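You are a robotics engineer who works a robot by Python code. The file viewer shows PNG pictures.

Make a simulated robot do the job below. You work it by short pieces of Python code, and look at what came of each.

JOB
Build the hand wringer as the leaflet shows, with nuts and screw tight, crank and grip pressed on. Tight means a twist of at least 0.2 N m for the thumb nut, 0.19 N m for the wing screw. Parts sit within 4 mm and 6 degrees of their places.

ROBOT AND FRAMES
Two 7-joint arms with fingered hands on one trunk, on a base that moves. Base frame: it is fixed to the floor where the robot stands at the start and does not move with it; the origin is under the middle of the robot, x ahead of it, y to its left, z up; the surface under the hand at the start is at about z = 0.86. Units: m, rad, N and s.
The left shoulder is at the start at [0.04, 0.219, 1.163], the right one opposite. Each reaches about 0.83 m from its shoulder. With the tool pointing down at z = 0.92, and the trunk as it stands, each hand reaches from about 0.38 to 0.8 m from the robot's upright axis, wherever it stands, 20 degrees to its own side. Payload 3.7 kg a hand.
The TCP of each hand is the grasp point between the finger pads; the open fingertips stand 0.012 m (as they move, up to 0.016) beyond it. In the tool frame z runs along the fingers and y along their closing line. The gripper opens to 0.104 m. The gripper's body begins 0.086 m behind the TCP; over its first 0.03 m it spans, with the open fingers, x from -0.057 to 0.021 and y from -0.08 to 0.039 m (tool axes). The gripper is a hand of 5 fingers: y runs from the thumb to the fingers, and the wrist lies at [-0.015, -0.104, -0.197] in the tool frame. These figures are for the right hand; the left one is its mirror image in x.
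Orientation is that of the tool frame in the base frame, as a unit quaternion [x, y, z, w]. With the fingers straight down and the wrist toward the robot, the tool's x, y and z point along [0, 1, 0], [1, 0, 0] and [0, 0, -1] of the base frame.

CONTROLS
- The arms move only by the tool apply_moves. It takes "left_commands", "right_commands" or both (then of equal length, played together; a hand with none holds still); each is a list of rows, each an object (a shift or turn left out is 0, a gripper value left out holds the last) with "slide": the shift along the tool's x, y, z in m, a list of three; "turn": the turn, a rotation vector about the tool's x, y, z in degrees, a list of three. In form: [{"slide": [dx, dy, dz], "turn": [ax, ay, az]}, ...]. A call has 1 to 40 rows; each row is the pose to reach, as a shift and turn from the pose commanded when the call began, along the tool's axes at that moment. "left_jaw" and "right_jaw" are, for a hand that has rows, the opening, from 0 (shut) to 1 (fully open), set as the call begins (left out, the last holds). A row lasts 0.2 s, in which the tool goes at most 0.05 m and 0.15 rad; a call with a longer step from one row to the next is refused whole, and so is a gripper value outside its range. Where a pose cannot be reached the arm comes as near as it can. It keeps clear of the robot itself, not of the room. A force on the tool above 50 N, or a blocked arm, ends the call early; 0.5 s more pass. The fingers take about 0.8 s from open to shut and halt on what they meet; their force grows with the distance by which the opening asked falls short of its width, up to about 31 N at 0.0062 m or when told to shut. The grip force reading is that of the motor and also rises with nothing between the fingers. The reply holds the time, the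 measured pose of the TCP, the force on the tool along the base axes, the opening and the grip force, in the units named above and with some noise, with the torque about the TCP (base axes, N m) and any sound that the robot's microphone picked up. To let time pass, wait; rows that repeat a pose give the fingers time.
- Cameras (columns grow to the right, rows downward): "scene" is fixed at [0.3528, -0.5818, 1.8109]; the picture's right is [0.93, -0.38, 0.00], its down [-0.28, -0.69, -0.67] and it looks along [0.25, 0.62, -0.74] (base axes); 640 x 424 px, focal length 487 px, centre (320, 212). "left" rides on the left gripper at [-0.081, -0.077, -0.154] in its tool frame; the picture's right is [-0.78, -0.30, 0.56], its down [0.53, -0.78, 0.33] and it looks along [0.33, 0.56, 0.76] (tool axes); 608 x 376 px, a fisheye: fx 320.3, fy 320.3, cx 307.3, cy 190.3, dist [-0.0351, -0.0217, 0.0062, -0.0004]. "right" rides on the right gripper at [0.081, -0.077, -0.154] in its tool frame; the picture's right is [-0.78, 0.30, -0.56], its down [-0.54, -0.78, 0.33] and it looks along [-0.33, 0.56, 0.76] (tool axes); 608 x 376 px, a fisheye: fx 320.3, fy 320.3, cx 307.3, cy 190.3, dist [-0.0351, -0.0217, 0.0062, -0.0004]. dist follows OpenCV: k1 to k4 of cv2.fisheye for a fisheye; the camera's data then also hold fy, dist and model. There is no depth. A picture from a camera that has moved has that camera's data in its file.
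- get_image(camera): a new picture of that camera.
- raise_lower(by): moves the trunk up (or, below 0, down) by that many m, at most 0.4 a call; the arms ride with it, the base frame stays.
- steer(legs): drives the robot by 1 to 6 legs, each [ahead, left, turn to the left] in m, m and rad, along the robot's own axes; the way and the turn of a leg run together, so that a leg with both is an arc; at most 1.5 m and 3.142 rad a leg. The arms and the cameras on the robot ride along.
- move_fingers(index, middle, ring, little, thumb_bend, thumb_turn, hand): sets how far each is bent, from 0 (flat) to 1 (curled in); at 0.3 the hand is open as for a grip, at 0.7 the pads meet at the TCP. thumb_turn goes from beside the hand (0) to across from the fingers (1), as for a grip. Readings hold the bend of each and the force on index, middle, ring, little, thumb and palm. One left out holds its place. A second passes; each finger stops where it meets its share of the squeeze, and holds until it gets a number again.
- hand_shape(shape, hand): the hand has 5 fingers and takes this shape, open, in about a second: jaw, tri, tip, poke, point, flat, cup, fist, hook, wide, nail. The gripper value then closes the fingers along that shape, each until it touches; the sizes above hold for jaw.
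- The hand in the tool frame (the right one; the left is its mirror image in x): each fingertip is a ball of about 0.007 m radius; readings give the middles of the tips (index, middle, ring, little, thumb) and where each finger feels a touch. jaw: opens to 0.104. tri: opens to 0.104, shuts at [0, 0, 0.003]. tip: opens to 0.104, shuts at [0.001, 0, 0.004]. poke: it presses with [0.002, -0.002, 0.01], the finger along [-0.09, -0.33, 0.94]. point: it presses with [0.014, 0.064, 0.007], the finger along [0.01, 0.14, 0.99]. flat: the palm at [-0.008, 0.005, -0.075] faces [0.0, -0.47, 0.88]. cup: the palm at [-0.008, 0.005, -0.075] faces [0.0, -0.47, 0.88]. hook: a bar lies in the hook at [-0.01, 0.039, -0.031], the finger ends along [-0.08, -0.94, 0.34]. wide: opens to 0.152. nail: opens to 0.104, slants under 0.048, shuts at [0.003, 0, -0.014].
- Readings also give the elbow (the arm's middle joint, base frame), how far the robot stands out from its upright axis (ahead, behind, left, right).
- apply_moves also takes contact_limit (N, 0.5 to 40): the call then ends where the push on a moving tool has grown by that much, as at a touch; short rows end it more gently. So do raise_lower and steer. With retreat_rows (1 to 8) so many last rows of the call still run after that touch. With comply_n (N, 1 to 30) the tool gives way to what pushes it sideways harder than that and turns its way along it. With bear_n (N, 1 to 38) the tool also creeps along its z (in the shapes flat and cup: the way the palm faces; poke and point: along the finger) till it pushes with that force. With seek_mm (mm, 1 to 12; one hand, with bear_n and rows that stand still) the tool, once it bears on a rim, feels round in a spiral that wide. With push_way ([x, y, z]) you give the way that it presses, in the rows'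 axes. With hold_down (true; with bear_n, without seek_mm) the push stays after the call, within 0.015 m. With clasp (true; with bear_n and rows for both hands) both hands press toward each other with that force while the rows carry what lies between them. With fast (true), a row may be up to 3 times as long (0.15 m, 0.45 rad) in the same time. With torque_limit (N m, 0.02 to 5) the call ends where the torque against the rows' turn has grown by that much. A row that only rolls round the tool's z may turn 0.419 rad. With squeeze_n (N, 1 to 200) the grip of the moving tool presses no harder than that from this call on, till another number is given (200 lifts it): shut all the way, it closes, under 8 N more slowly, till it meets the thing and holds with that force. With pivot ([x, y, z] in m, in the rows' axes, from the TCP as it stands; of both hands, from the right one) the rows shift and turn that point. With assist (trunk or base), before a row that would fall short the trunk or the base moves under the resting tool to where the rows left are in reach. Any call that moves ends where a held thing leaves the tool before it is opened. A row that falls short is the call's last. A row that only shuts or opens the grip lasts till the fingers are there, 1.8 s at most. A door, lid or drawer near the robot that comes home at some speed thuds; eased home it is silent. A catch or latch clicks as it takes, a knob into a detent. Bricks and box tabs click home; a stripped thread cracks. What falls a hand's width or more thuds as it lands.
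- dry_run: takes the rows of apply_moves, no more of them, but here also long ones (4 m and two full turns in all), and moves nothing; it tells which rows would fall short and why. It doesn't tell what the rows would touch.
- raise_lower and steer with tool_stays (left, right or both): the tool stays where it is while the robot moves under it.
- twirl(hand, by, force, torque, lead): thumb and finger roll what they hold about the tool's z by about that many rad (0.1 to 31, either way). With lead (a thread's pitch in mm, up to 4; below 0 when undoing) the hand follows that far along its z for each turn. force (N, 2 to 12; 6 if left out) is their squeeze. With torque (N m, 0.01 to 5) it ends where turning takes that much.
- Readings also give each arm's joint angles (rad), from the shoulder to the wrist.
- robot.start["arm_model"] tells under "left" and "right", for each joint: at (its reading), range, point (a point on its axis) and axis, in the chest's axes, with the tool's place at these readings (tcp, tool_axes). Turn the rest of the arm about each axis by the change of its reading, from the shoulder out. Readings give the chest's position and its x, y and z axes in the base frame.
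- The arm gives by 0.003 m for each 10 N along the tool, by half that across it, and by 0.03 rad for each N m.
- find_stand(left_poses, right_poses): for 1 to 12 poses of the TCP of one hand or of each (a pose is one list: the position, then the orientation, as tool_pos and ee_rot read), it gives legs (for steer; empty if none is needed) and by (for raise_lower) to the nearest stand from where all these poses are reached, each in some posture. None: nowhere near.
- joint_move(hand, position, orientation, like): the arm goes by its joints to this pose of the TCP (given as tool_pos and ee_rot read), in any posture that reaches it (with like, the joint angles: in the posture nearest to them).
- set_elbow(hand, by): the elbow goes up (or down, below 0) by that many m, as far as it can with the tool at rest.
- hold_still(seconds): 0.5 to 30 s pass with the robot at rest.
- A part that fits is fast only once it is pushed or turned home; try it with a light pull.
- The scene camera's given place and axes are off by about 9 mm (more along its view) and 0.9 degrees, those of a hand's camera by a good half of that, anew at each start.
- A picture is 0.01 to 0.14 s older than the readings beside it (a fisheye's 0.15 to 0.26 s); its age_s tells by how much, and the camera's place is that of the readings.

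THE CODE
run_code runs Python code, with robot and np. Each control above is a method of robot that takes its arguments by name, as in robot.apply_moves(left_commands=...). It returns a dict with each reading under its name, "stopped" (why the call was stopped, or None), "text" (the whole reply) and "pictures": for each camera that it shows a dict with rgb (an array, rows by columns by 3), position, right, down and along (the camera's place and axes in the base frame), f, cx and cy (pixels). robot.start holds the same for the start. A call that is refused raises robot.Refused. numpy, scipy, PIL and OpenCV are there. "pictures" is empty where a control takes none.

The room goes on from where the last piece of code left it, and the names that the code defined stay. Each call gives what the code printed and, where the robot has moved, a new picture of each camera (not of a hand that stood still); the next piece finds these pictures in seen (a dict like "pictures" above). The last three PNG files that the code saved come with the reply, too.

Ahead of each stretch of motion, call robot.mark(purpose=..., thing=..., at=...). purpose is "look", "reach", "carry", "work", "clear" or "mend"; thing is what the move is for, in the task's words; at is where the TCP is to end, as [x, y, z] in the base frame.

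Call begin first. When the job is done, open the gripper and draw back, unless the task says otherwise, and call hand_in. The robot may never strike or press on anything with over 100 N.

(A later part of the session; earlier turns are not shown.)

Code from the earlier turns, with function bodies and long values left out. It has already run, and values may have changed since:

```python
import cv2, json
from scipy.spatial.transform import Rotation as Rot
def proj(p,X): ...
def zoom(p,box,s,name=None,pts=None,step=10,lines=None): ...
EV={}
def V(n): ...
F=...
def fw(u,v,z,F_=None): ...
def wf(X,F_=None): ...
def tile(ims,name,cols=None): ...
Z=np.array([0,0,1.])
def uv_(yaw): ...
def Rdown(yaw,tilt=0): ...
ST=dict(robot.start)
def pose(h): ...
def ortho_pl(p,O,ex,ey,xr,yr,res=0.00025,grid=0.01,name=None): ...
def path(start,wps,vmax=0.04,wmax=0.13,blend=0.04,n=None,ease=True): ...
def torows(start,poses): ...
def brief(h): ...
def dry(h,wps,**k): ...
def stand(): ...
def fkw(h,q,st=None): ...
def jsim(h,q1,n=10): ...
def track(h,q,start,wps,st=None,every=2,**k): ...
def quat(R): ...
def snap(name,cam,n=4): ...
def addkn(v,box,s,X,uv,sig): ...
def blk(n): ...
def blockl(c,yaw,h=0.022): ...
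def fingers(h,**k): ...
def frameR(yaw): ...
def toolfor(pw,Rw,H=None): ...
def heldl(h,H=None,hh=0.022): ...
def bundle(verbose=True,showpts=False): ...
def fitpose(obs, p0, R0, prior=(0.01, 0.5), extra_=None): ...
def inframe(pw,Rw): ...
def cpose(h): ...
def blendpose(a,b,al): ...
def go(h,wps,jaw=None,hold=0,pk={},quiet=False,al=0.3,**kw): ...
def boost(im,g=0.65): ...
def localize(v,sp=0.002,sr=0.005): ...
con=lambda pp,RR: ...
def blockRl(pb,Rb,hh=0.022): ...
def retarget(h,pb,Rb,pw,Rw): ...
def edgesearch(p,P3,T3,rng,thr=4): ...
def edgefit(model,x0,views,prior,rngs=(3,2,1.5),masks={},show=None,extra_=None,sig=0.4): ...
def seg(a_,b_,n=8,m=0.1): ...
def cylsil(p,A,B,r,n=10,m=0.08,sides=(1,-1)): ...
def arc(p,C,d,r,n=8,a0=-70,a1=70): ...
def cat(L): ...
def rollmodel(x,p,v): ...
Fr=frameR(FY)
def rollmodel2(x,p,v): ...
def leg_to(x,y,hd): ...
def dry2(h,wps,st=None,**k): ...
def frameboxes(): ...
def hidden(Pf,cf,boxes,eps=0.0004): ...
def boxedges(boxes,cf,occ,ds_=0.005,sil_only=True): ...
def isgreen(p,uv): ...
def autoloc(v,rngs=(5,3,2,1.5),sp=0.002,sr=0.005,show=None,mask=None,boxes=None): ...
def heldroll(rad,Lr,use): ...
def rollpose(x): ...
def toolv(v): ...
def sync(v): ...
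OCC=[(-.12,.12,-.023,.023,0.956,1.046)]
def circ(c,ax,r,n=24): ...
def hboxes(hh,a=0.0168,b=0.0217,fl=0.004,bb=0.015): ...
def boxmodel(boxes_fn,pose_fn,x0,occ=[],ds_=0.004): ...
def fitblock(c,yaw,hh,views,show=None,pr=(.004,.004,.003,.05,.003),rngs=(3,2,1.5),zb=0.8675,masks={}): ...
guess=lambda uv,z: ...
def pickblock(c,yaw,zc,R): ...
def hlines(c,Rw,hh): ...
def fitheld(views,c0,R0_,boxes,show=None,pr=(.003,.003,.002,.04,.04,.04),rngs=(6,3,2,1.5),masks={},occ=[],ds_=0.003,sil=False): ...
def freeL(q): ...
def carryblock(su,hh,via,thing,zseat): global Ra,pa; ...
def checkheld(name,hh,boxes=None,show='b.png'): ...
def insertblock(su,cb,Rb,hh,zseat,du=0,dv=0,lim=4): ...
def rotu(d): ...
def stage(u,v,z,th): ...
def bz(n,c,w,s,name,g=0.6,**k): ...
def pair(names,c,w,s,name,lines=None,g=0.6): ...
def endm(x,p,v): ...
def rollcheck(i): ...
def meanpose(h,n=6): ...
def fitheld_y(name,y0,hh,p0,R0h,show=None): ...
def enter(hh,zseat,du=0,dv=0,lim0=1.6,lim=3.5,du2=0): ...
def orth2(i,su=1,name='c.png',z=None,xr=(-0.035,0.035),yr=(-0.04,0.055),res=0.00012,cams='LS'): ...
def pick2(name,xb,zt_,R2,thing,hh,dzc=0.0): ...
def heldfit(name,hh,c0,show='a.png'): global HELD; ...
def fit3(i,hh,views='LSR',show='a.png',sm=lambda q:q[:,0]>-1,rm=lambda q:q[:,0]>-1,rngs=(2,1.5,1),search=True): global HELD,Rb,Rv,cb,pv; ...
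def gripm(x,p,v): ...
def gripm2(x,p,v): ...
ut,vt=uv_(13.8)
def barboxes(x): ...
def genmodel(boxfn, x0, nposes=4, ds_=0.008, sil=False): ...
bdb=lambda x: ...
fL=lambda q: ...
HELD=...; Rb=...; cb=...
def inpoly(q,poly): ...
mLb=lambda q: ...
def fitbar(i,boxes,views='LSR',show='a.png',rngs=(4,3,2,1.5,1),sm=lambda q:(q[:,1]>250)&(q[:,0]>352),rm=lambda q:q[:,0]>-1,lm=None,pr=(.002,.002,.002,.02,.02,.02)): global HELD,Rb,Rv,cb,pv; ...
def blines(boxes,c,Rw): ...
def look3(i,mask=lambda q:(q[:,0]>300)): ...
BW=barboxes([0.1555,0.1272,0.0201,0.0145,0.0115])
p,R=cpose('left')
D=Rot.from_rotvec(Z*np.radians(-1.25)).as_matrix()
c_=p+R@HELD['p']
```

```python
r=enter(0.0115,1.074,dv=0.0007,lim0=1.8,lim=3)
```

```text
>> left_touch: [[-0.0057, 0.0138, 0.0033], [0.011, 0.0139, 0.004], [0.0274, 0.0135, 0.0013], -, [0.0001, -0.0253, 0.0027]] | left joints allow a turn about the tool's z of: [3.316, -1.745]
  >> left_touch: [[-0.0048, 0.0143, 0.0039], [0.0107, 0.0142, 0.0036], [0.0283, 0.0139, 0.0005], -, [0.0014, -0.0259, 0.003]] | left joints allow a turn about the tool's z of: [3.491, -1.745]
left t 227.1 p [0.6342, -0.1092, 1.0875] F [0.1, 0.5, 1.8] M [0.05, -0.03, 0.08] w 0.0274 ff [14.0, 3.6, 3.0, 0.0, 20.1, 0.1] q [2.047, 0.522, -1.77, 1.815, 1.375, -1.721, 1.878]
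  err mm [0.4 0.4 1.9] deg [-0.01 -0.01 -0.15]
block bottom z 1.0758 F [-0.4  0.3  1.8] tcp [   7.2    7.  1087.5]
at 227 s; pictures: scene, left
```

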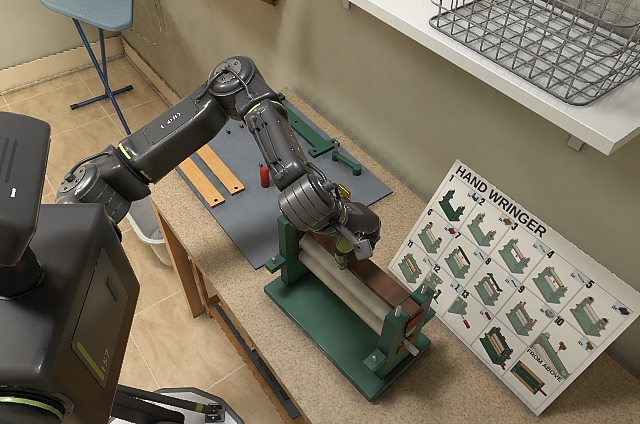

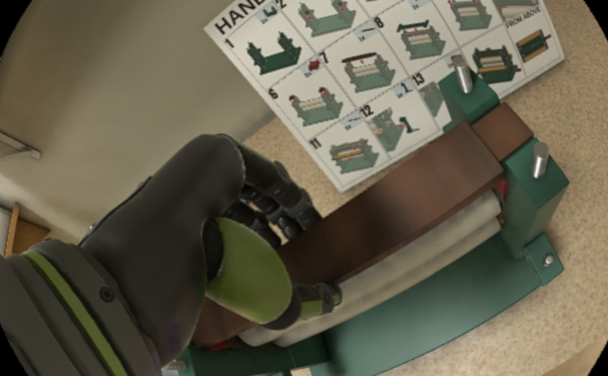

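```python
def topboxes(x): # total half length, inner end of cross piece, half width, cross half width, thickness
    return [(-x[1],x[1],-x[2],x[2],-x[4],0),(-x[0],-x[1],-x[3],x[3],-x[4],0),(x[1],x[0],-x[3],x[3],-x[4],0)]
x0=[0.7667,0.543,0.8805,np.radians(13.7),0.153,0.126,0.021,0.047,0.0125]
mk={'Lf1':lambda q:(q[:,1]<130),'Lf2':lambda q:(q[:,1]<130)}
xt=edgefit(genmodel(topboxes,x0,ds_=0.005),x0,['Sf1','Lf1','Lf2'],(.004,.004,.002,.02,.003,.003,.002,.002,.001),rngs=(3,2,1.5),show='a.png',extra_=lambda y:(y[2]-y[8]-0.868)/0.0005,masks=mk)
print(np.round(xt[:3]*1000,1),np.degrees(xt[3]),np.round(xt[4:]*1000,1),'d',xt[:2]@vt[:2])
p,R=cpose('left')
for tl in (0,8,15):
    Rt=Rdown(np.degrees(xt[3]),tl); gT=np.array([xt[0],xt[1],0.881]); 
    wps=[(p+[0,0,0.08],R),(np.array([0.68,0.15,1.165]),Rt),(gT+[-0.02,-0.08,0.15],Rt),(gT+[0,0,0.04],Rt),(gT,Rt)]
    st=cpose('left'); rows=torows(st,path(st,wps,blend=0.05,vmax=0.047)); print(tl,len(rows),robot.dry_run(left_commands=rows)['text'][:500])
print(ST['chest'] if 'chest' in ST else [k for k in ST])
```

```text
n {'Sf1': 154, 'Lf1': 65, 'Lf2': 84} med res px 0.33
[766.2 542.6 881.4] 13.795174060919114 [152.6 124.2  20.3  47.2  11.7] d 0.8734852198259095
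0 20 every row is in reach
left fingertips at the last pose, as now bent (base frame): [[0.786, 0.542, 0.876], [0.783, 0.557, 0.876], [0.779, 0.574, 0.88], [0.771, 0.587, 0.893], [0.738, 0.536, 0.877]]
8 20 every row is in reach
left fingertips at the last pose, as now bent (base frame): [[0.786, 0.542, 0.879], [0.784, 0.557, 0.879], [0.779, 0.574, 0.883], [0.769, 0.587, 0.895], [0.739, 0.536, 0.873]]
15 20 every row is in reach
left fingertips at the last pose, as now bent (base frame): [[0.786, 0.542, 0.881], [0.784, 0.557, 0.881], [0.779, 0.574, 0.885], [0.767, 0.586, 0.897], [0.74, 0.536, 0.87]]
['stopped', 'text', 'clock', 'left_tool_pos', 'left_ee_rot', 'left_contact_force', 'left_moment', 'left_width', 'left_gripper_force', 'left_shape', 'left_bend', 'left_finger forces', 'left_fingertips', 'left_joint angles', 'left_elbow', 'right_tool_pos', 'right_ee_rot', 'right_contact_force', 'right_moment', 'right_width', 'right_gripper_force', 'right_shape', 'right_bend', 'right_finger forces', 'right_fingertips', 'right_joint angles', 'right_elbow', 'trunk travel left (down, up)', 'robot x, y, heading', 'stands out', 'chest position', 'chest axes', 'pictures', 'arm_model', 'left_mean force', 'right_mean force', "right joints allow a turn about the tool's z of", 'right_touch', "left joints allow a turn about the tool's z of", 'left_touch', 'stopped in row 4 (left hand)', 'stopped in row 26 (left hand)', 'stopped in row 22 (left hand)', 'stopped in row 6 (left hand)', 'stopped in row 14 (left hand)', 'taken', 'stopped in row 3 (left hand)', 'stopped in row 15 (left hand)', 'stopped in row 10 (left hand)', 'stopped in row 5 (left hand)']
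at 227 s; pictures: scene, a.png
```

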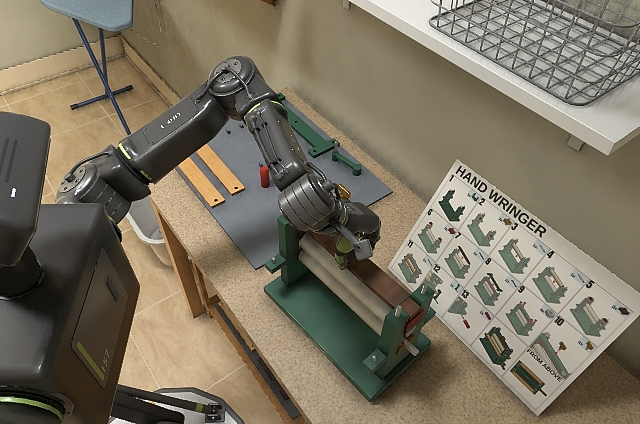

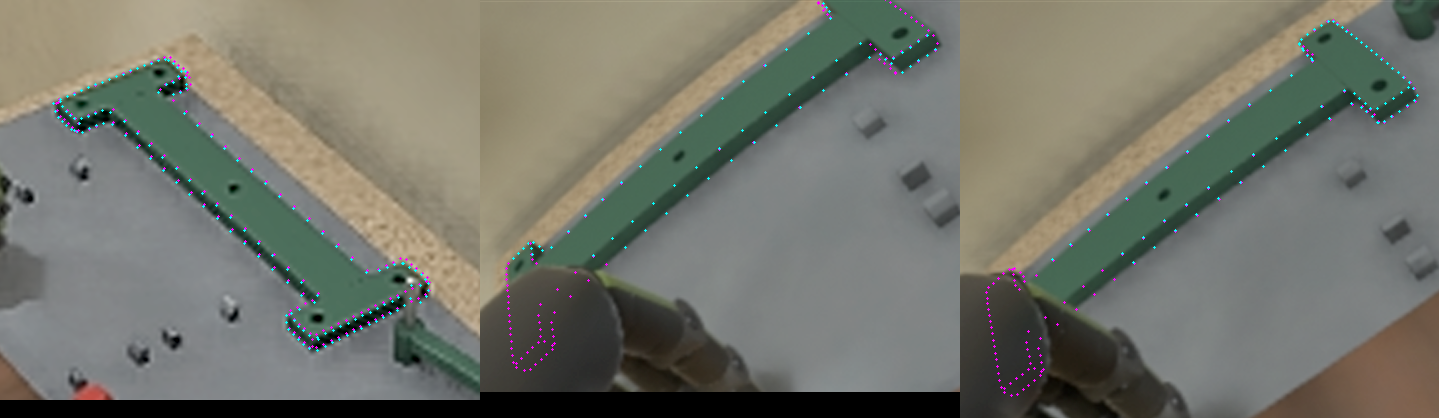

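```python
p,R=cpose('left')
robot.mark(purpose='clear',thing='wooden bar',at=[float(t) for t in p+[0,0,0.08]])
r=go('left',[(p+[0,0,0.001],R)],jaw=0.56,hold=1,al=0,quiet=True,squeeze_n=200); print(ST['left_finger forces'])
uT,vT=uv_(np.degrees(xt[3])); Rt=Rdown(np.degrees(xt[3]),0); gT=np.array([xt[0],xt[1],0.881])+0.0015*uT+0.001*vT
wps=[(p+[0,0,0.08],R),(np.array([0.66,0.13,1.165]),Rt),(gT+[-0.03,-0.08,0.14],Rt),(gT+[0,0,0.075],Rt),(gT+[0,0,0.04],Rt)]
d=dry2('left',wps+[(gT,Rt)],blend=0.05,vmax=0.047); print(d)
if 'every' in d:
    robot.mark(purpose='reach',thing='green top bar',at=[float(t) for t in gT])
    r=go('left',wps,pk=dict(blend=0.05,vmax=0.047),hold=2)
    snap('Lg1','left'); snap('Sg1','scene',6); EV['Sg1']=EV['Sf1'].copy(); snap('Rg1','right',6); EV['Rg1']=EV['Rb11'].copy(); autoloc('Rg1')
    occ_=[(b_[0],b_[1],b_[2],b_[3],b_[4]-1.086,b_[5]-1.086) for b_ in frameboxes()+OCC]
    cbs,Rbs=fitheld(['Sg1','Rg1'],fw(0,0,1.086),Fr,BW,'b.png',pr=(.001,.001,.003,.02,.02,.02),rngs=(2,1.5,1),occ=occ_,ds_=0.005); inframe(cbs,Rbs)
    x0=list(xt); xt2=edgefit(genmodel(topboxes,x0,ds_=0.004),x0,['Lg1'],(.004,.004,.002,.02,.002,.002,.001,.001,.001),rngs=(5,3,2,1.5),show='a.png',extra_=lambda y:(y[2]-y[8]-0.868)/0.0005,masks={'Lg1':fL})
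    print(np.round(xt2[:3]*1000,1),np.degrees(xt2[3]),np.round(xt2[4:]*1000,1))
```

```text
>> left joints allow a turn about the tool's z of: [3.665, -1.745]
[0.0, 0.0, 0.0, 0.0, 0.0, 0.0]
every row is in reach
  >> left_mean force: [0.1, -0.02, -0.21] | right_mean force: [0.14, -0.18, 0.11] | left joints allow a turn about the tool's z of: [0.175, -1.222]
left t 233.7 p [0.7676, 0.5404, 0.9206] F [0.1, -0.9, 0.3] M [-0.02, 0.01, 0.02] w 0.0577 ff [0.0, 0.0, 0.0, 0.0, 0.0, 0.1] q [1.665, 1.396, -1.998, 0.634, 2.03, -0.761, -0.29]
  err mm [ 0.1 -1.  -0.4] deg [ 0.    0.   -0.47]
Rg1 n 100 EV mm [-2.3  1.9 -0.6] deg [-0.03  0.11 -0.01] med px 0.15
n {'Sg1': 76, 'Rg1': 62} med res px 0.13
  in frame mm [   1.7   -0.6 1086.5] rot u,v,z deg [ 0.2  0.1 -0.1]
n {'Lg1': 122} med res px 0.12
[766.5 543.2 880.1] 13.700244505603429 [155.2 126.6  20.3  47.4  11.9]
at 234 s; pictures: scene, left, b.png, a.png
```

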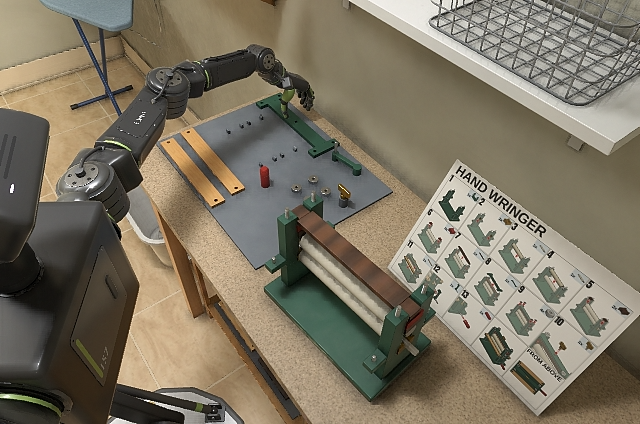

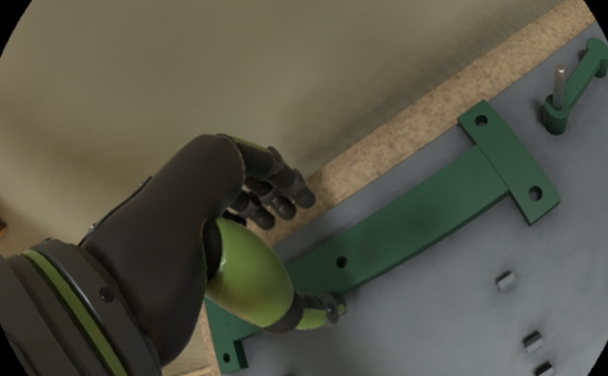

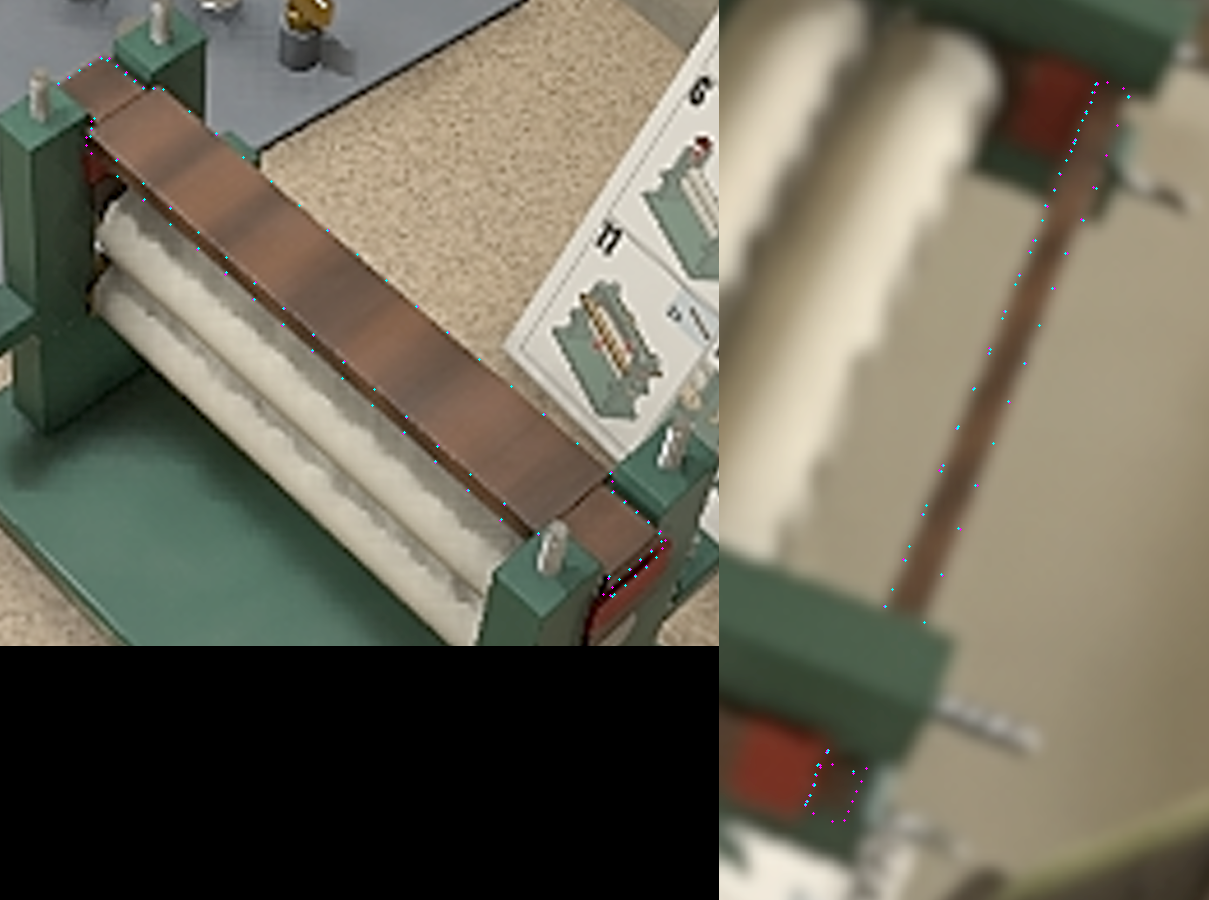

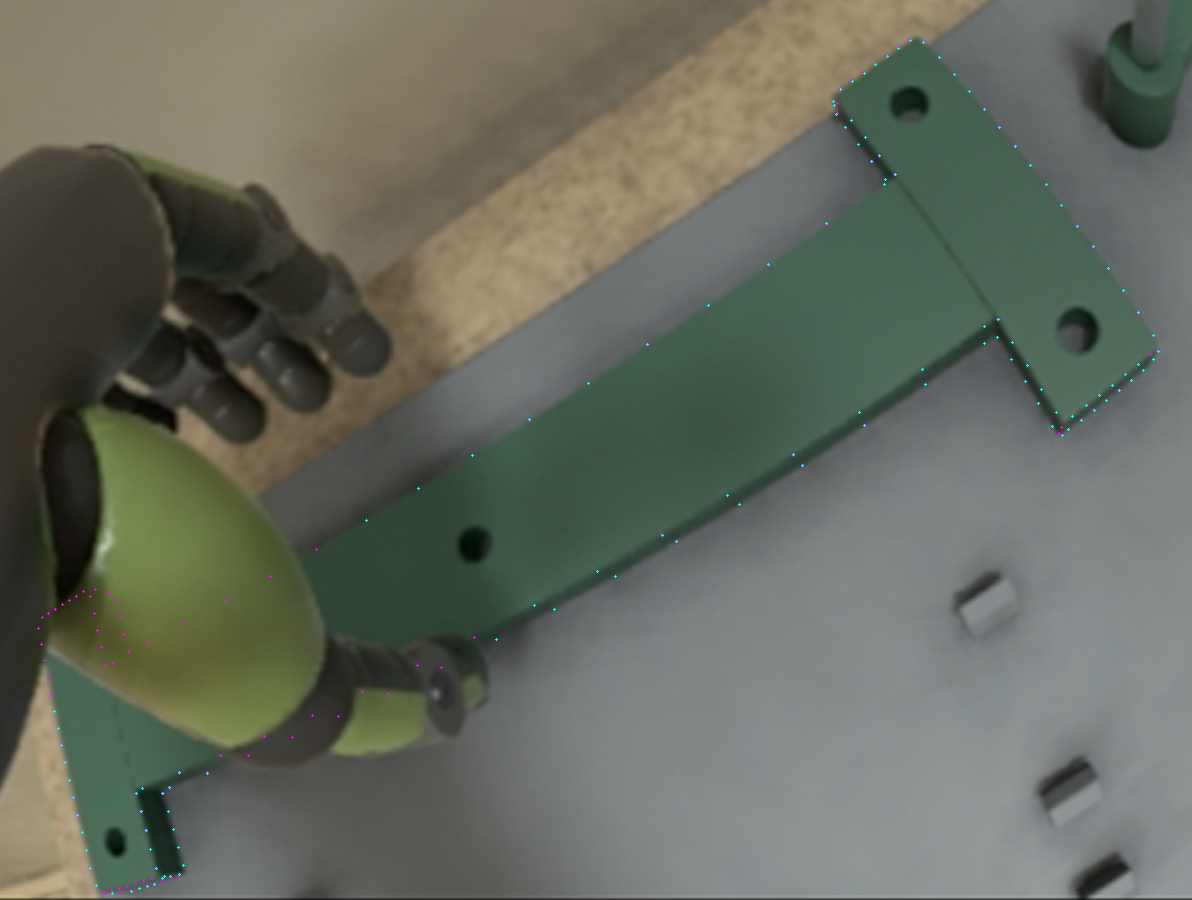

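```python
uT,vT=uv_(np.degrees(xt2[3])); Rt=Rdown(np.degrees(xt2[3]),0)
vv=dict(V('Lg1')); vv['rgb']=boost(vv['rgb'],0.7)
ortho_pl(vv,xt2[:3],uT,-vT,(-0.17,0.17),(-0.06,0.06),0.00025,0.01,name='b.png')
pv,Rv=toolv('Lg1'); pm=0.5*(pv+pose('left')[0])
gT=np.array([xt2[0],xt2[1],0.8812])+0.0012*uT+0.0005*vT
w=retarget('left',pm,Rv,gT,Rt)
r=go('left',[w],pk=dict(vmax=0.012),al=0)
print(np.round(Rt.T@(pose('left')[0]-xt2[:3])*1000,1))
if abs(ST['left_tool_pos'][2]-0.8805)<0.002:
    p,R=cpose('left')
    r=go('left',[(p,R)],jaw=0.0,hold=3,squeeze_n=200,al=0)
```

```text
>> left joints allow a turn about the tool's z of: [0.0, 0.0]
left t 234.9 p [0.7677, 0.542, 0.8806] F [-0.5, -0.1, 0.1] M [-0.02, 0.02, -0.01] w 0.0577 ff [0.0, 0.1, 0.0, 0.1, 0.1, 0.0] q [1.459, 1.344, -1.958, 0.552, 2.224, -0.679, -0.38]
  err mm [ 0.6 -0.9 -0.4] deg [-0.12  0.44  0.06]
[-1.4  0.9 -0.5]
  >> left_mean force: [-0.15, 0.0, 0.16] | left_touch: [[-0.0055, 0.0174, 0.0043], [0.0114, 0.0183, 0.004], [0.0268, 0.0183, 0.0014], -, [-0.0002, -0.0222, 0.003]] | right_mean force: [0.15, -0.1, 0.1] | left joints allow a turn about the tool's z of: [0.0, 0.0]
left t 237.1 p [0.7672, 0.5419, 0.8808] F [-1.4, -0.2, -0.1] M [0.02, 0.0, -0.13] w 0.0277 ff [15.7, 9.6, 4.4, 0.1, 30.3, 0.0] q [1.459, 1.344, -1.958, 0.553, 2.225, -0.681, -0.384]
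  err mm [ 0.1 -1.  -0.2] deg [-0.12  0.44 -0.1 ]
at 237 s; pictures: scene, left, b.png
```

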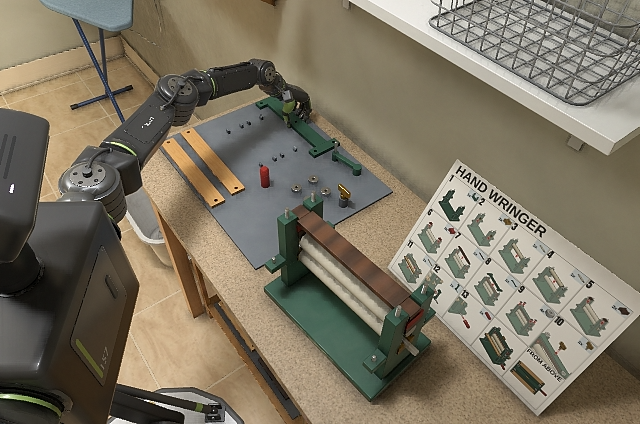

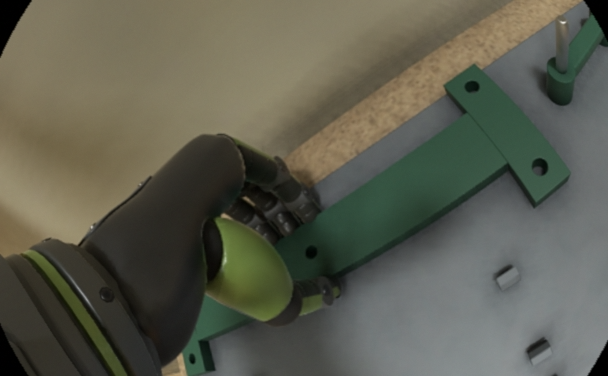

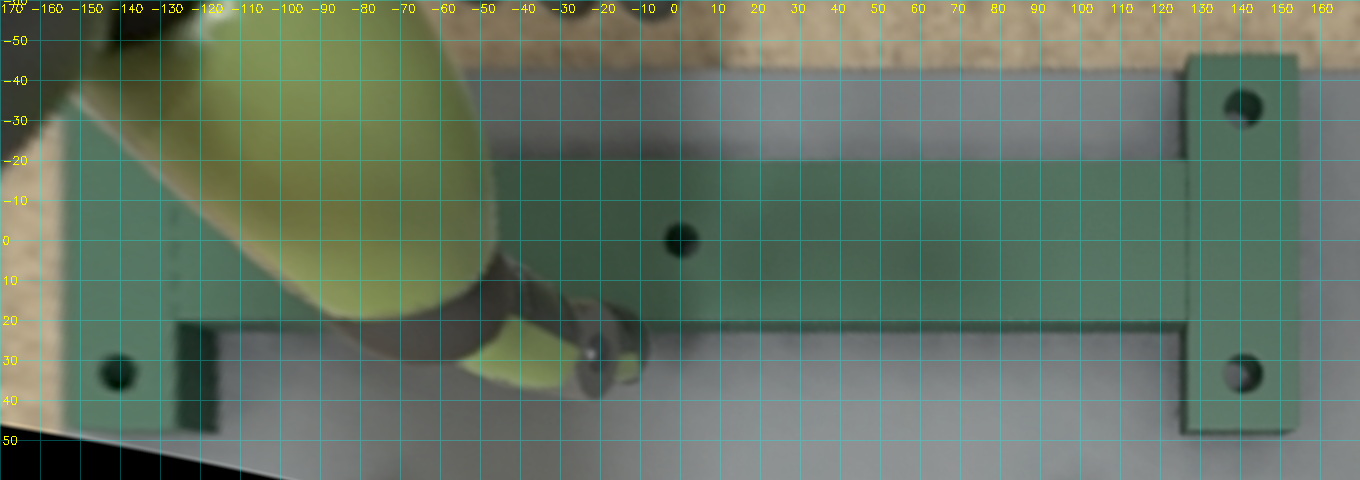

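```python
p,R=cpose('left')
robot.mark(purpose='carry',thing='green top bar',at=[float(t) for t in fw(0,0,1.108)])
r=go('left',[(p+[0,0,0.02],R),(p+[0,0,0.085]-0.01*vT-0.004*uT,R)],pk=dict(vmax=0.02,blend=0.01),hold=2,al=0)
snap('Lg2','left'); pv,Rv=toolv('Lg2')
BT=topboxes([0.1542,0.1258,0.0202,0.047,0.012])
fL2=lambda q:freeL(q)|((q[:,1]>335)&(q[:,0]>185)&(q[:,0]<262))
cb,Rb=fitheld(['Lg2'],pv+Rv@np.array([0.0015,-0.002,0.0005]),Rv@np.array([[-1,0,0],[0,1,0],[0,0,-1.]]),BT,'a.png',masks={'Lg2':fL2},pr=(.003,.003,.002,.04,.03,.03),rngs=(8,5,3,2,1.5),ds_=0.004)
HELD=dict(p=Rv.T@(cb-pv),R=Rv.T@Rb); print(HELD)
```

```text
>> left_mean force: [-0.26, 0.28, -4.58] | left_touch: [[-0.0058, 0.0194, 0.0044], [0.011, 0.0185, 0.0038], [0.0266, 0.0169, 0.0008], -, [-0.0013, -0.0217, 0.0028]] | right_mean force: [0.11, -0.06, 0.01] | left joints allow a turn about the tool's z of: [0.175, -1.396]
left t 238.8 p [0.7582, 0.5442, 0.9663] F [0.1, 0.2, -4.9] M [0.0, -0.01, 0.0] w 0.0267 ff [16.2, 9.0, 3.6, 0.0, 29.3, 0.0] q [1.812, 1.47, -1.892, 0.728, 1.759, -0.899, -0.185]
  err mm [ 1.7 -0.2  0.3] deg [-0.12  0.44  0.06]
n {'Lg2': 58} med res px 0.15
{'p': array([ 0.0013, -0.0012,  0.0025]), 'R': array([[-0.9993,  0.0384,  0.0023],
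       [ 0.0384,  0.9991,  0.0169],
       [-0.0016,  0.017 , -0.9999]])}
at 239 s; pictures: scene, left, a.png
```

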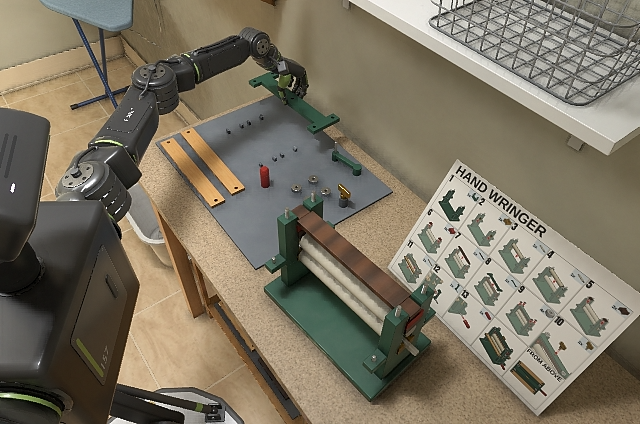

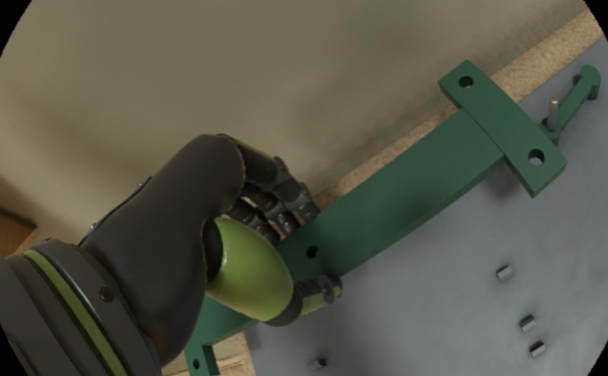

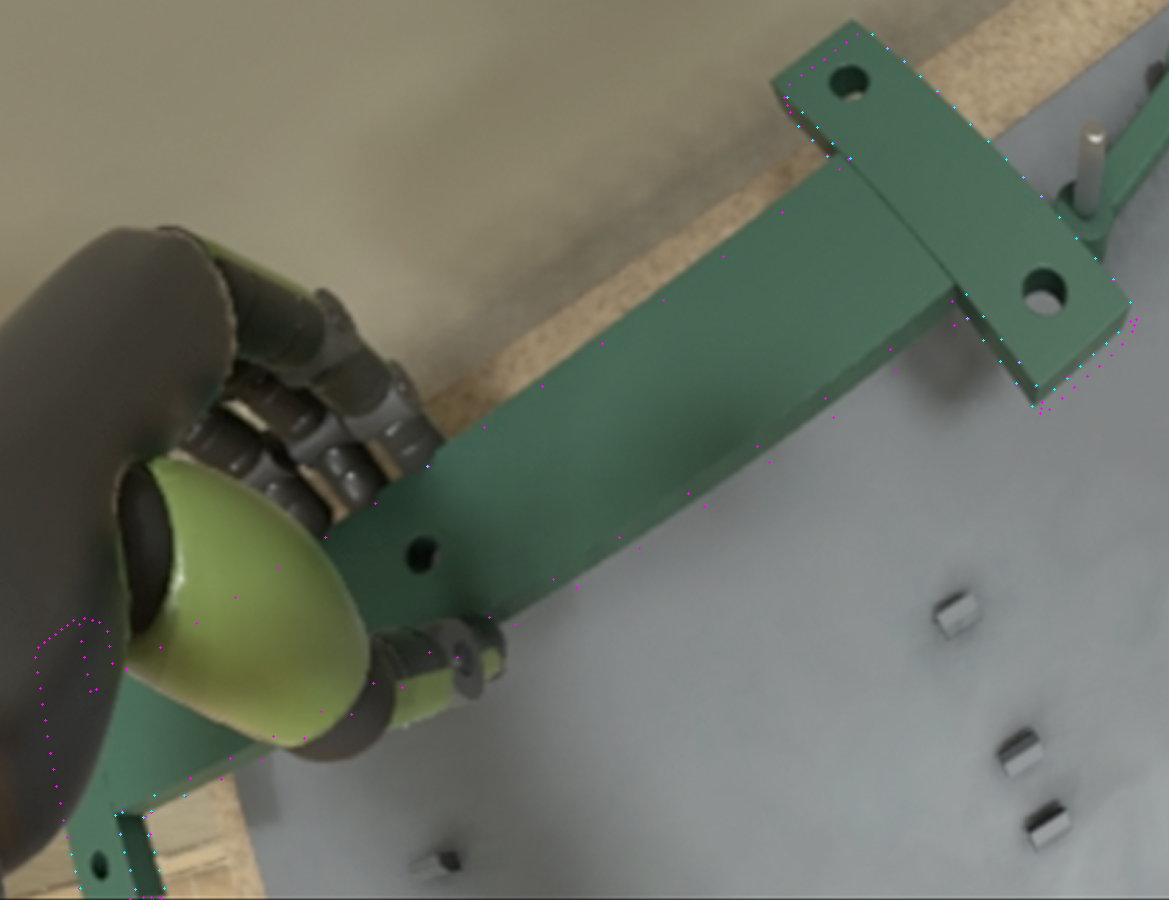

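```python
HOL=[(su*0.1398,sv*0.0326,0.005) for su in(-1,1) for sv in(-1,1)]+[(0,0,0.0042)]
def fitobj(views,c0,R0_,boxes,holes,show=None,pr=(.003,.003,.002,.04,.04,.04),rngs=(6,3,2,1.5),masks={},occ=[],ds_=0.004,nh=16):
    cache={}
    pf=lambda x:(c0+x[:3],Rot.from_rotvec(x[3:]).as_matrix()@R0_)
    def m(x,p,v):
        c,Rw=pf(x)
        if v not in cache:
            L=[boxedges(boxes,(p['position']-c0)@R0_,occ,ds_,sil_only=(v[0]!='L'))]
            if v[0]=='L':
                t=np.linspace(0,2*np.pi,nh,endpoint=False)
                for hx,hy,hr_ in holes: L.append((np.stack([hx+hr_*np.cos(t),hy+hr_*np.sin(t),0*t],1),np.stack([-np.sin(t),np.cos(t),0*t],1)))
            cache[v]=cat(L)
        Pf,Tf=cache[v]; return c+Pf@Rw.T,Tf@Rw.T
    return pf(edgefit(m,np.zeros(6),views,pr,rngs=rngs,show=show,masks=masks))
ob=[('Lg2',(0,0),1,l,uv) for l,uv in [((0.1398,0.0326,0),(466,81)),((0.1398,-0.0326,0),(536,156.5)),((0,0,0),(312,252.5)),((-0.1398,-0.0326,0),(196.5,364))]]
cb,Rb=fitpose(ob,cb,Rb,prior=(0.004,0.1))
cb,Rb=fitobj(['Lg2'],cb,Rb,BT,HOL,'a.png',masks={'Lg2':fL2},rngs=(2,1.5,1))
HELD=dict(p=Rv.T@(cb-pv),R=Rv.T@Rb); print(HELD)
pa,Ra=toolfor(fw(0,0,F['zst']+0.010+0.012),Fr)
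for via in [[(0.69,0.42,1.08),(0.65,0.22,1.175),(0.635,0.0,1.18)],[(0.70,0.42,1.08),(0.70,0.22,1.175),(0.66,0.0,1.18)]]:
    wps=[(np.array(w),Ra) for w in via]+[(pa+[0,0,0.03],Ra),(pa,Ra)]
    d=dry2('left',wps+[(pa-[0,0,0.04],Ra)],blend=0.04,vmax=0.035); print(d)
    if 'every' in d: break
```

```text
res [-0.2  0.2  0.2 -0.  -0.1 -0.2  0.1  0. ]
n {'Lg2': 144} med res px 0.24
{'p': array([ 0.002 , -0.0003,  0.0013]), 'R': array([[-0.9989,  0.0476,  0.005 ],
       [ 0.0475,  0.9988, -0.01  ],
       [-0.0054, -0.0098, -0.9999]])}
every row is in reach
at 239 s; pictures: scene, a.png
```

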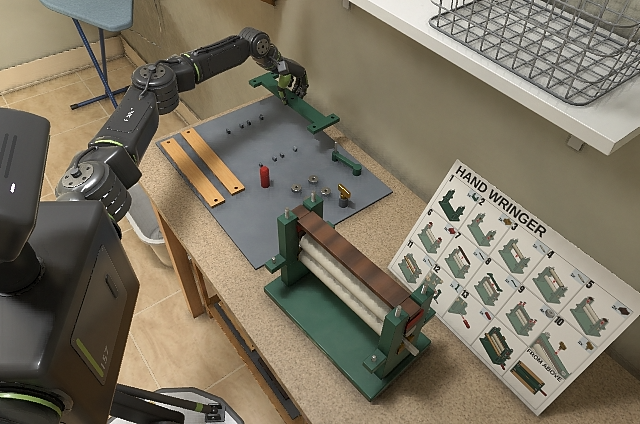

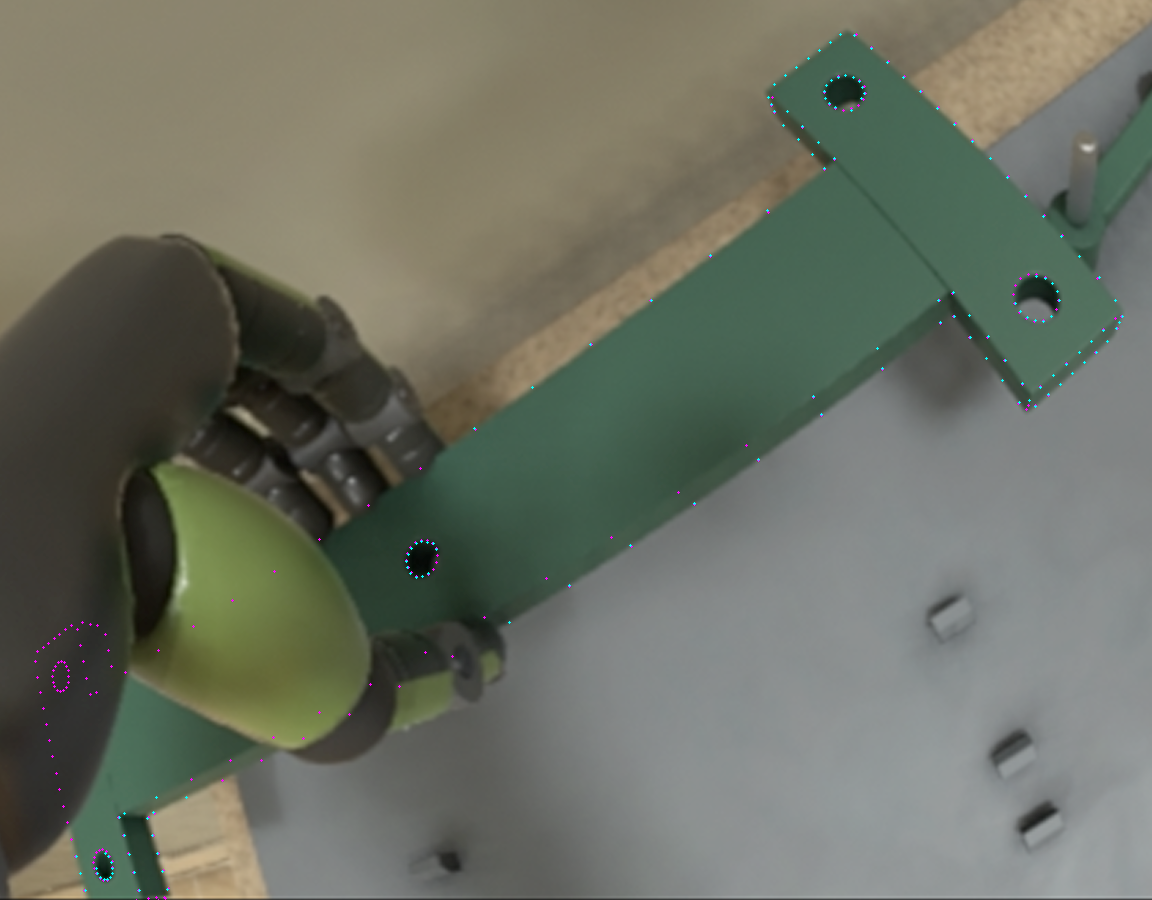

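```python
r=go('left',wps,pk=dict(blend=0.04,vmax=0.035),hold=3)
def barmask(view,c,Rw,boxes,grow=4):
    vv=V(view); H_,W_=vv['rgb'].shape[:2]; m=np.zeros((H_+100,W_+100),np.uint8)
    for b_ in boxes:
        xs=np.linspace(b_[0],b_[1],12)
        for x0_,x1_ in zip(xs[:-1],xs[1:]):
            P_=np.array([[x_,y_,z_] for x_ in(x0_,x1_) for y_ in np.linspace(b_[2],b_[3],4) for z_ in b_[4:]])
            q=proj(vv,c+P_@Rw.T); cv2.fillConvexPoly(m,cv2.convexHull(np.round(q).astype(np.int32)),1)
    m=cv2.dilate(m,np.ones((2*grow+1,2*grow+1),np.uint8))
    return lambda q:m[np.clip(np.round(q[:,1]).astype(int),0,H_+99),np.clip(np.round(q[:,0]).astype(int),0,W_+99)]==0
def looktop(i,show='a.png'):
    global cb,Rb,pv,Rv,HELD
    L_,R_,S_='L'+i,'R'+i,'S'+i
    snap(L_,'left'); snap(R_,'right',6); snap(S_,'scene',6); EV[R_]=EV['Rb11'].copy(); EV[S_]=EV['Sf1'].copy(); EV.pop(L_,None)
    pv,Rv=toolv(L_); cb,Rb=pv+Rv@HELD['p'],Rv@HELD['R']
    cb,Rb=fitobj([L_],cb,Rb,BT,HOL,None,masks={L_:fL2},rngs=(4,3,2,1.5,1)); HELD=dict(p=Rv.T@(cb-pv),R=Rv.T@Rb)
    bm=barmask(L_,cb,Rb,BT); autoloc(L_,mask=lambda q:mLb(q)&bm(q),show='b.png')
    pv,Rv=toolv(L_); cb,Rb=pv+Rv@HELD['p'],Rv@HELD['R']; inframe(cb,Rb)
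    bm=barmask(R_,cb,Rb,BT,2); autoloc(R_,mask=bm); bm=barmask(S_,cb,Rb,BT,2); autoloc(S_,sp=0.004,sr=0.004,rngs=(1.5,1),mask=bm)
    print(np.round(HELD['p']*1000,1),np.round(np.degrees(np.arcsin(HELD['R'][1,0])),2))
    for hx,hy,_ in HOL[:4]: print(' hole err',np.round((wf(cb+Rb@np.array([hx,hy,-0.012]))-[hx,hy,F['zst']])*1000,1))
looktop('g3')
c2,R2_=fitobj(['Sg3','Rg3'],cb,Rb,BT,HOL,'a.png',masks={'Sg3':lambda q:(q[:,1]>250)&(q[:,0]>352)},rngs=(2,1.5,1)); inframe(c2,R2_)
```

```text
>> left_mean force: [0.06, 0.13, -4.69] | left_touch: [[-0.006, 0.0191, 0.0041], [0.0095, 0.0179, 0.0039], [0.0268, 0.0183, 0.0042], -, [0.0003, -0.0205, 0.0034]] | right_mean force: [-0.06, 0.04, 0.05] | left joints allow a turn about the tool's z of: [3.142, -1.571]
left t 244.9 p [0.6262, -0.1068, 1.144] F [-0.2, -0.1, -4.9] M [0.08, -0.02, -0.02] w 0.0258 ff [15.9, 9.0, 4.9, 0.1, 28.1, 0.0] q [2.149, 0.513, -1.733, 1.758, 1.47, -1.77, 1.773]
  err mm [ 0.  -0.4 -0.3] deg [ 0.02  0.12 -0.  ]
n {'Lg3': 109} med res px 0.16
Lg3 n 47 EV mm [-2.2  0.5 -0.5] deg [-0.29 -0.01  0.06] med px 0.27
  in frame mm [   1.3   -1.6 1144.8] rot u,v,z deg [-0.2 -2.4 -0.6]
Rg3 n 95 EV mm [-2.6  0.8 -0.1] deg [ 0.03  0.   -0.17] med px 0.14
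Sg3 n 116 EV mm [ 2.2 -0.3 -3.5] deg [0.07 0.02 0.12] med px 0.23
[ 1.8 -1.1 -0.8] 2.09
 hole err [ 1.6 -0.1  6. ]
 hole err [ 2.3 -0.1  5.9]
 hole err [ 1.4 -3.1 17.7]
 hole err [ 2.1 -3.1 17.6]
n {'Sg3': 50, 'Rg3': 75} med res px 0.16
  in frame mm [   1.5   -1.  1143.1] rot u,v,z deg [-0.6 -3.3 -1.1]
at 245 s; pictures: scene, left, b.png, a.png
```

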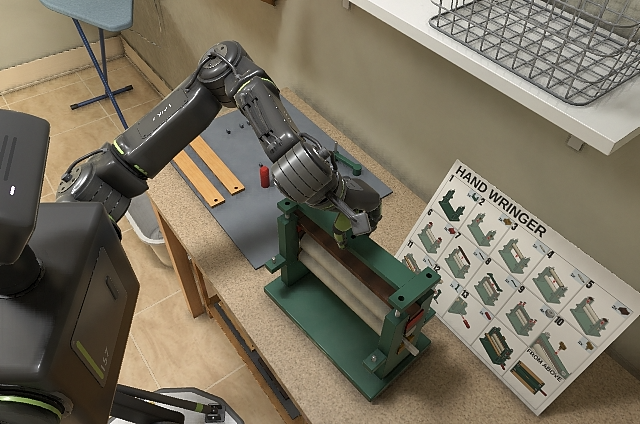

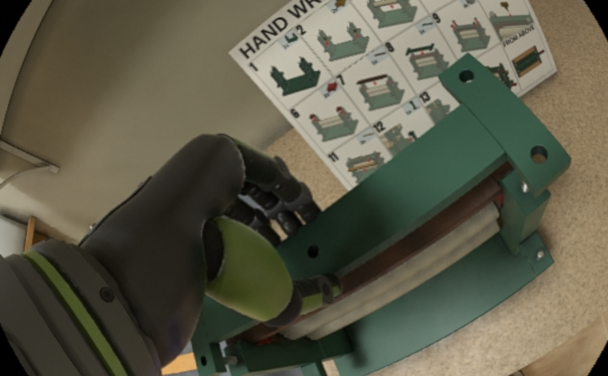

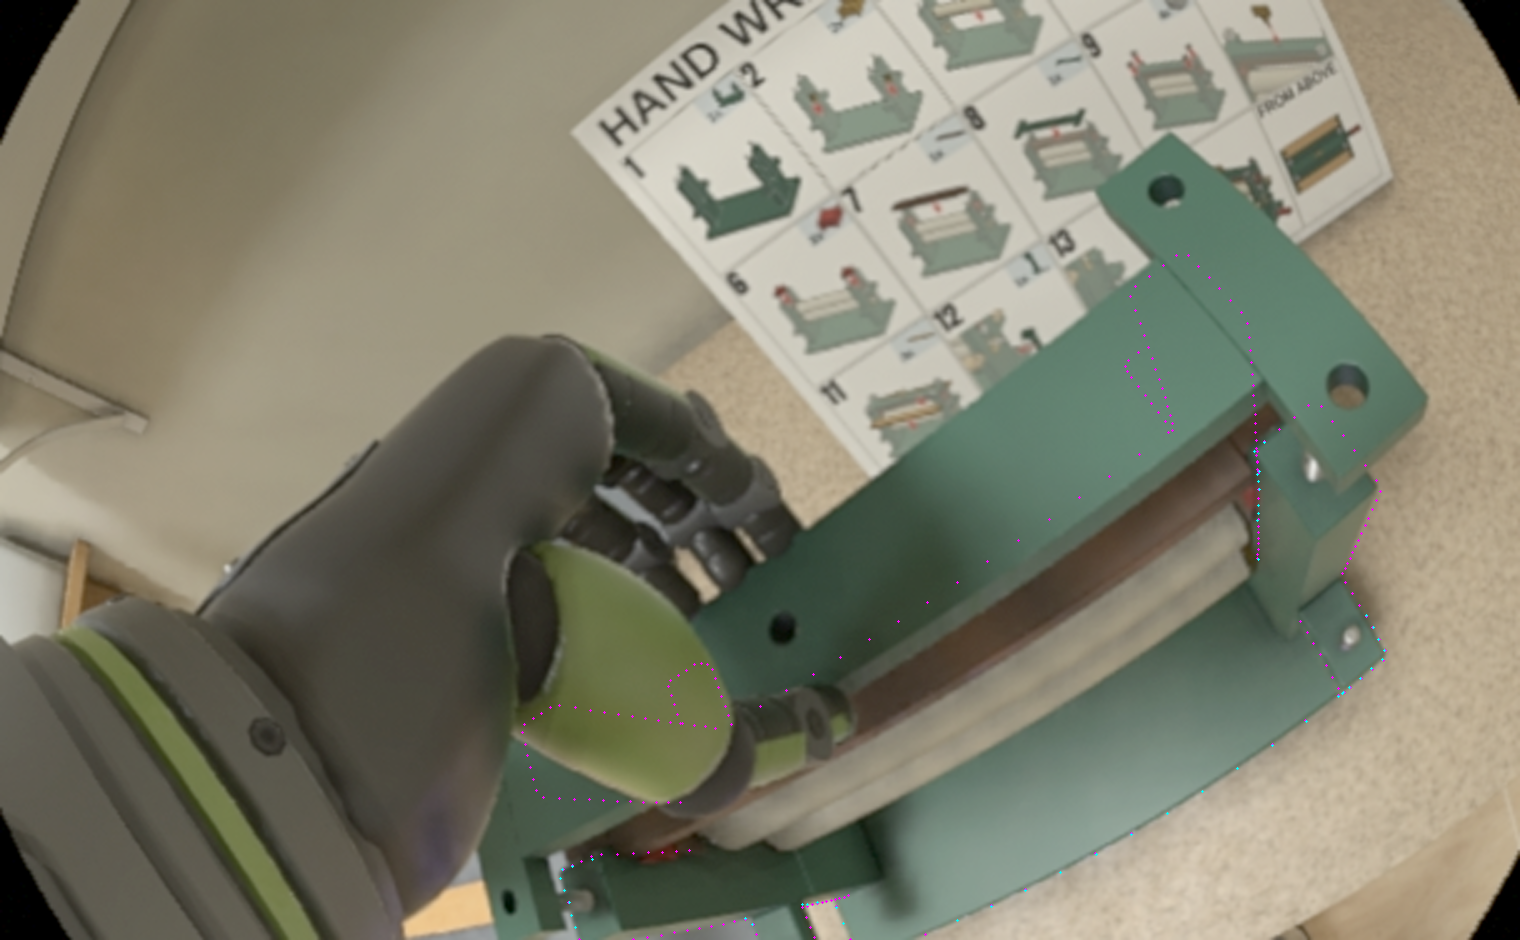

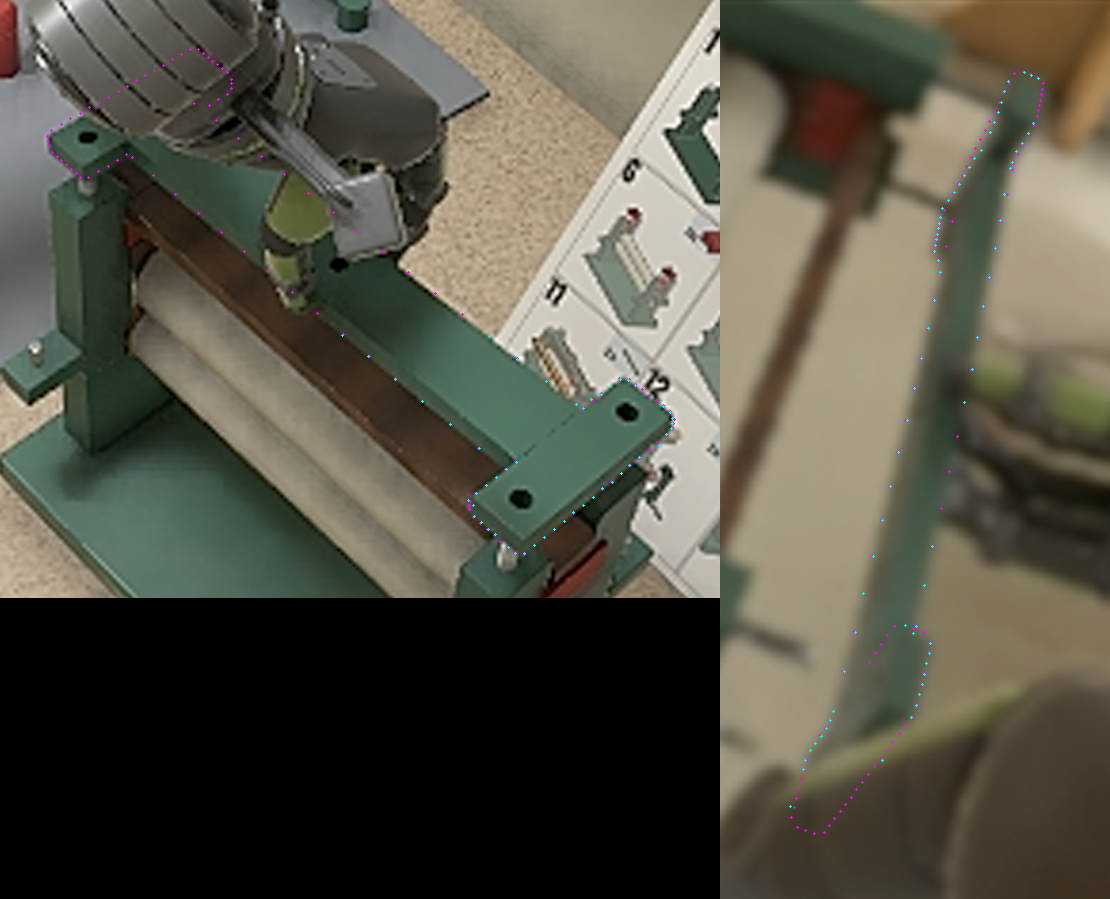

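```python
def darkblob(view,X,rad=4.0):
    vv=V(view); q=proj(vv,np.array(X)[None])[0]; g_=vv['rgb'][...,1].astype(float)
    for it in range(4):
        x0,y0=int(round(q[0])),int(round(q[1])); yy,xx=np.mgrid[y0-7:y0+8,x0-7:x0+8]; w=g_[yy,xx]; d=np.hypot(xx-q[0],yy-q[1])
        bg=np.median(w[(d>rad)&(d<rad+1.5)]); ww=np.clip(bg*0.85-w,0,None)*(d<rad); q=np.array([(ww*xx).sum(),(ww*yy).sum()])/ww.sum()
    return q
STUD=[fw(hx,hy,F['zst']) for hx,hy,_ in HOL[:4]]
autoloc('Sg1',sp=0.004,sr=0.004,rngs=(1.5,1))
ims=[]
for X in STUD:
    vv=V('Sg1'); q=proj(vv,X[None])[0]
    L=circ(X,Z,0.004)+circ(X-[0,0,F['zst']-F['zt']],Z,0.004)
    ims.append(zoom(vv,(int(q[0])-8,int(q[1])-8,int(q[0])+8,int(q[1])+18),21,lines=L,step=0))
tile(ims,'a.png')
def jointtop(i,show=None):
    global cb,Rb,HELD
    L_,R_,S_='L'+i,'R'+i,'S'+i
    hs=[0,2,3]; loc=np.array([[HOL[k][0],HOL[k][1],0] for k in hs])
    qs=np.array([darkblob(S_,cb+Rb@l) for l in loc]); vs=V(S_)
    c0,R0_=cb.copy(),Rb.copy(); cache={}
    pf=lambda x:(c0+x[:3],Rot.from_rotvec(x[3:]).as_matrix()@R0_)
    def m(x,p,v):
        c,Rw=pf(x)
        if v not in cache: cache[v]=boxedges(BT,(p['position']-c0)@R0_,[],0.004,sil_only=True)
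        Pf,Tf=cache[v]; return c+Pf@Rw.T,Tf@Rw.T
    def ex(x):
        c,Rw=pf(x); return ((proj(vs,c+loc@Rw.T)-qs)/0.12).ravel()
    x=edgefit(m,np.zeros(6),[R_],(.0015,.0015,.002,.01,.01,.006),rngs=(2,1.5,1),extra_=ex,masks={R_:lambda q:q[:,1]<125},show=show)
    c,Rw=pf(x); inframe(c,Rw); print('  blob res',np.round(ex(x)*0.12,2))
    for hx,hy,_ in HOL[:4]: print('  hole err',np.round((wf(c+Rw@np.array([hx,hy,-0.012]))-[hx,hy,F['zst']])*1000,1))
    return c,Rw
c2,R2_=jointtop('g3','b.png')
```

```text
Sg1 n 133 EV mm [ 2.4 -1.3 -4.2] deg [0.15 0.05 0.07] med px 0.19
n {'Rg3': 63} med res px 0.11
  in frame mm [   1.7   -1.2 1143.2] rot u,v,z deg [-0.3 -3.4 -1.1]
  blob res [-0.03 -0.43 -0.01  0.06  0.16 -0.02]
  hole err [2.1 1.3 1.9]
  hole err [3.3 1.3 1.6]
  hole err [ 1.6 -3.9 18.7]
  hole err [ 2.8 -3.9 18.4]
at 245 s; pictures: a.png, b.png
```

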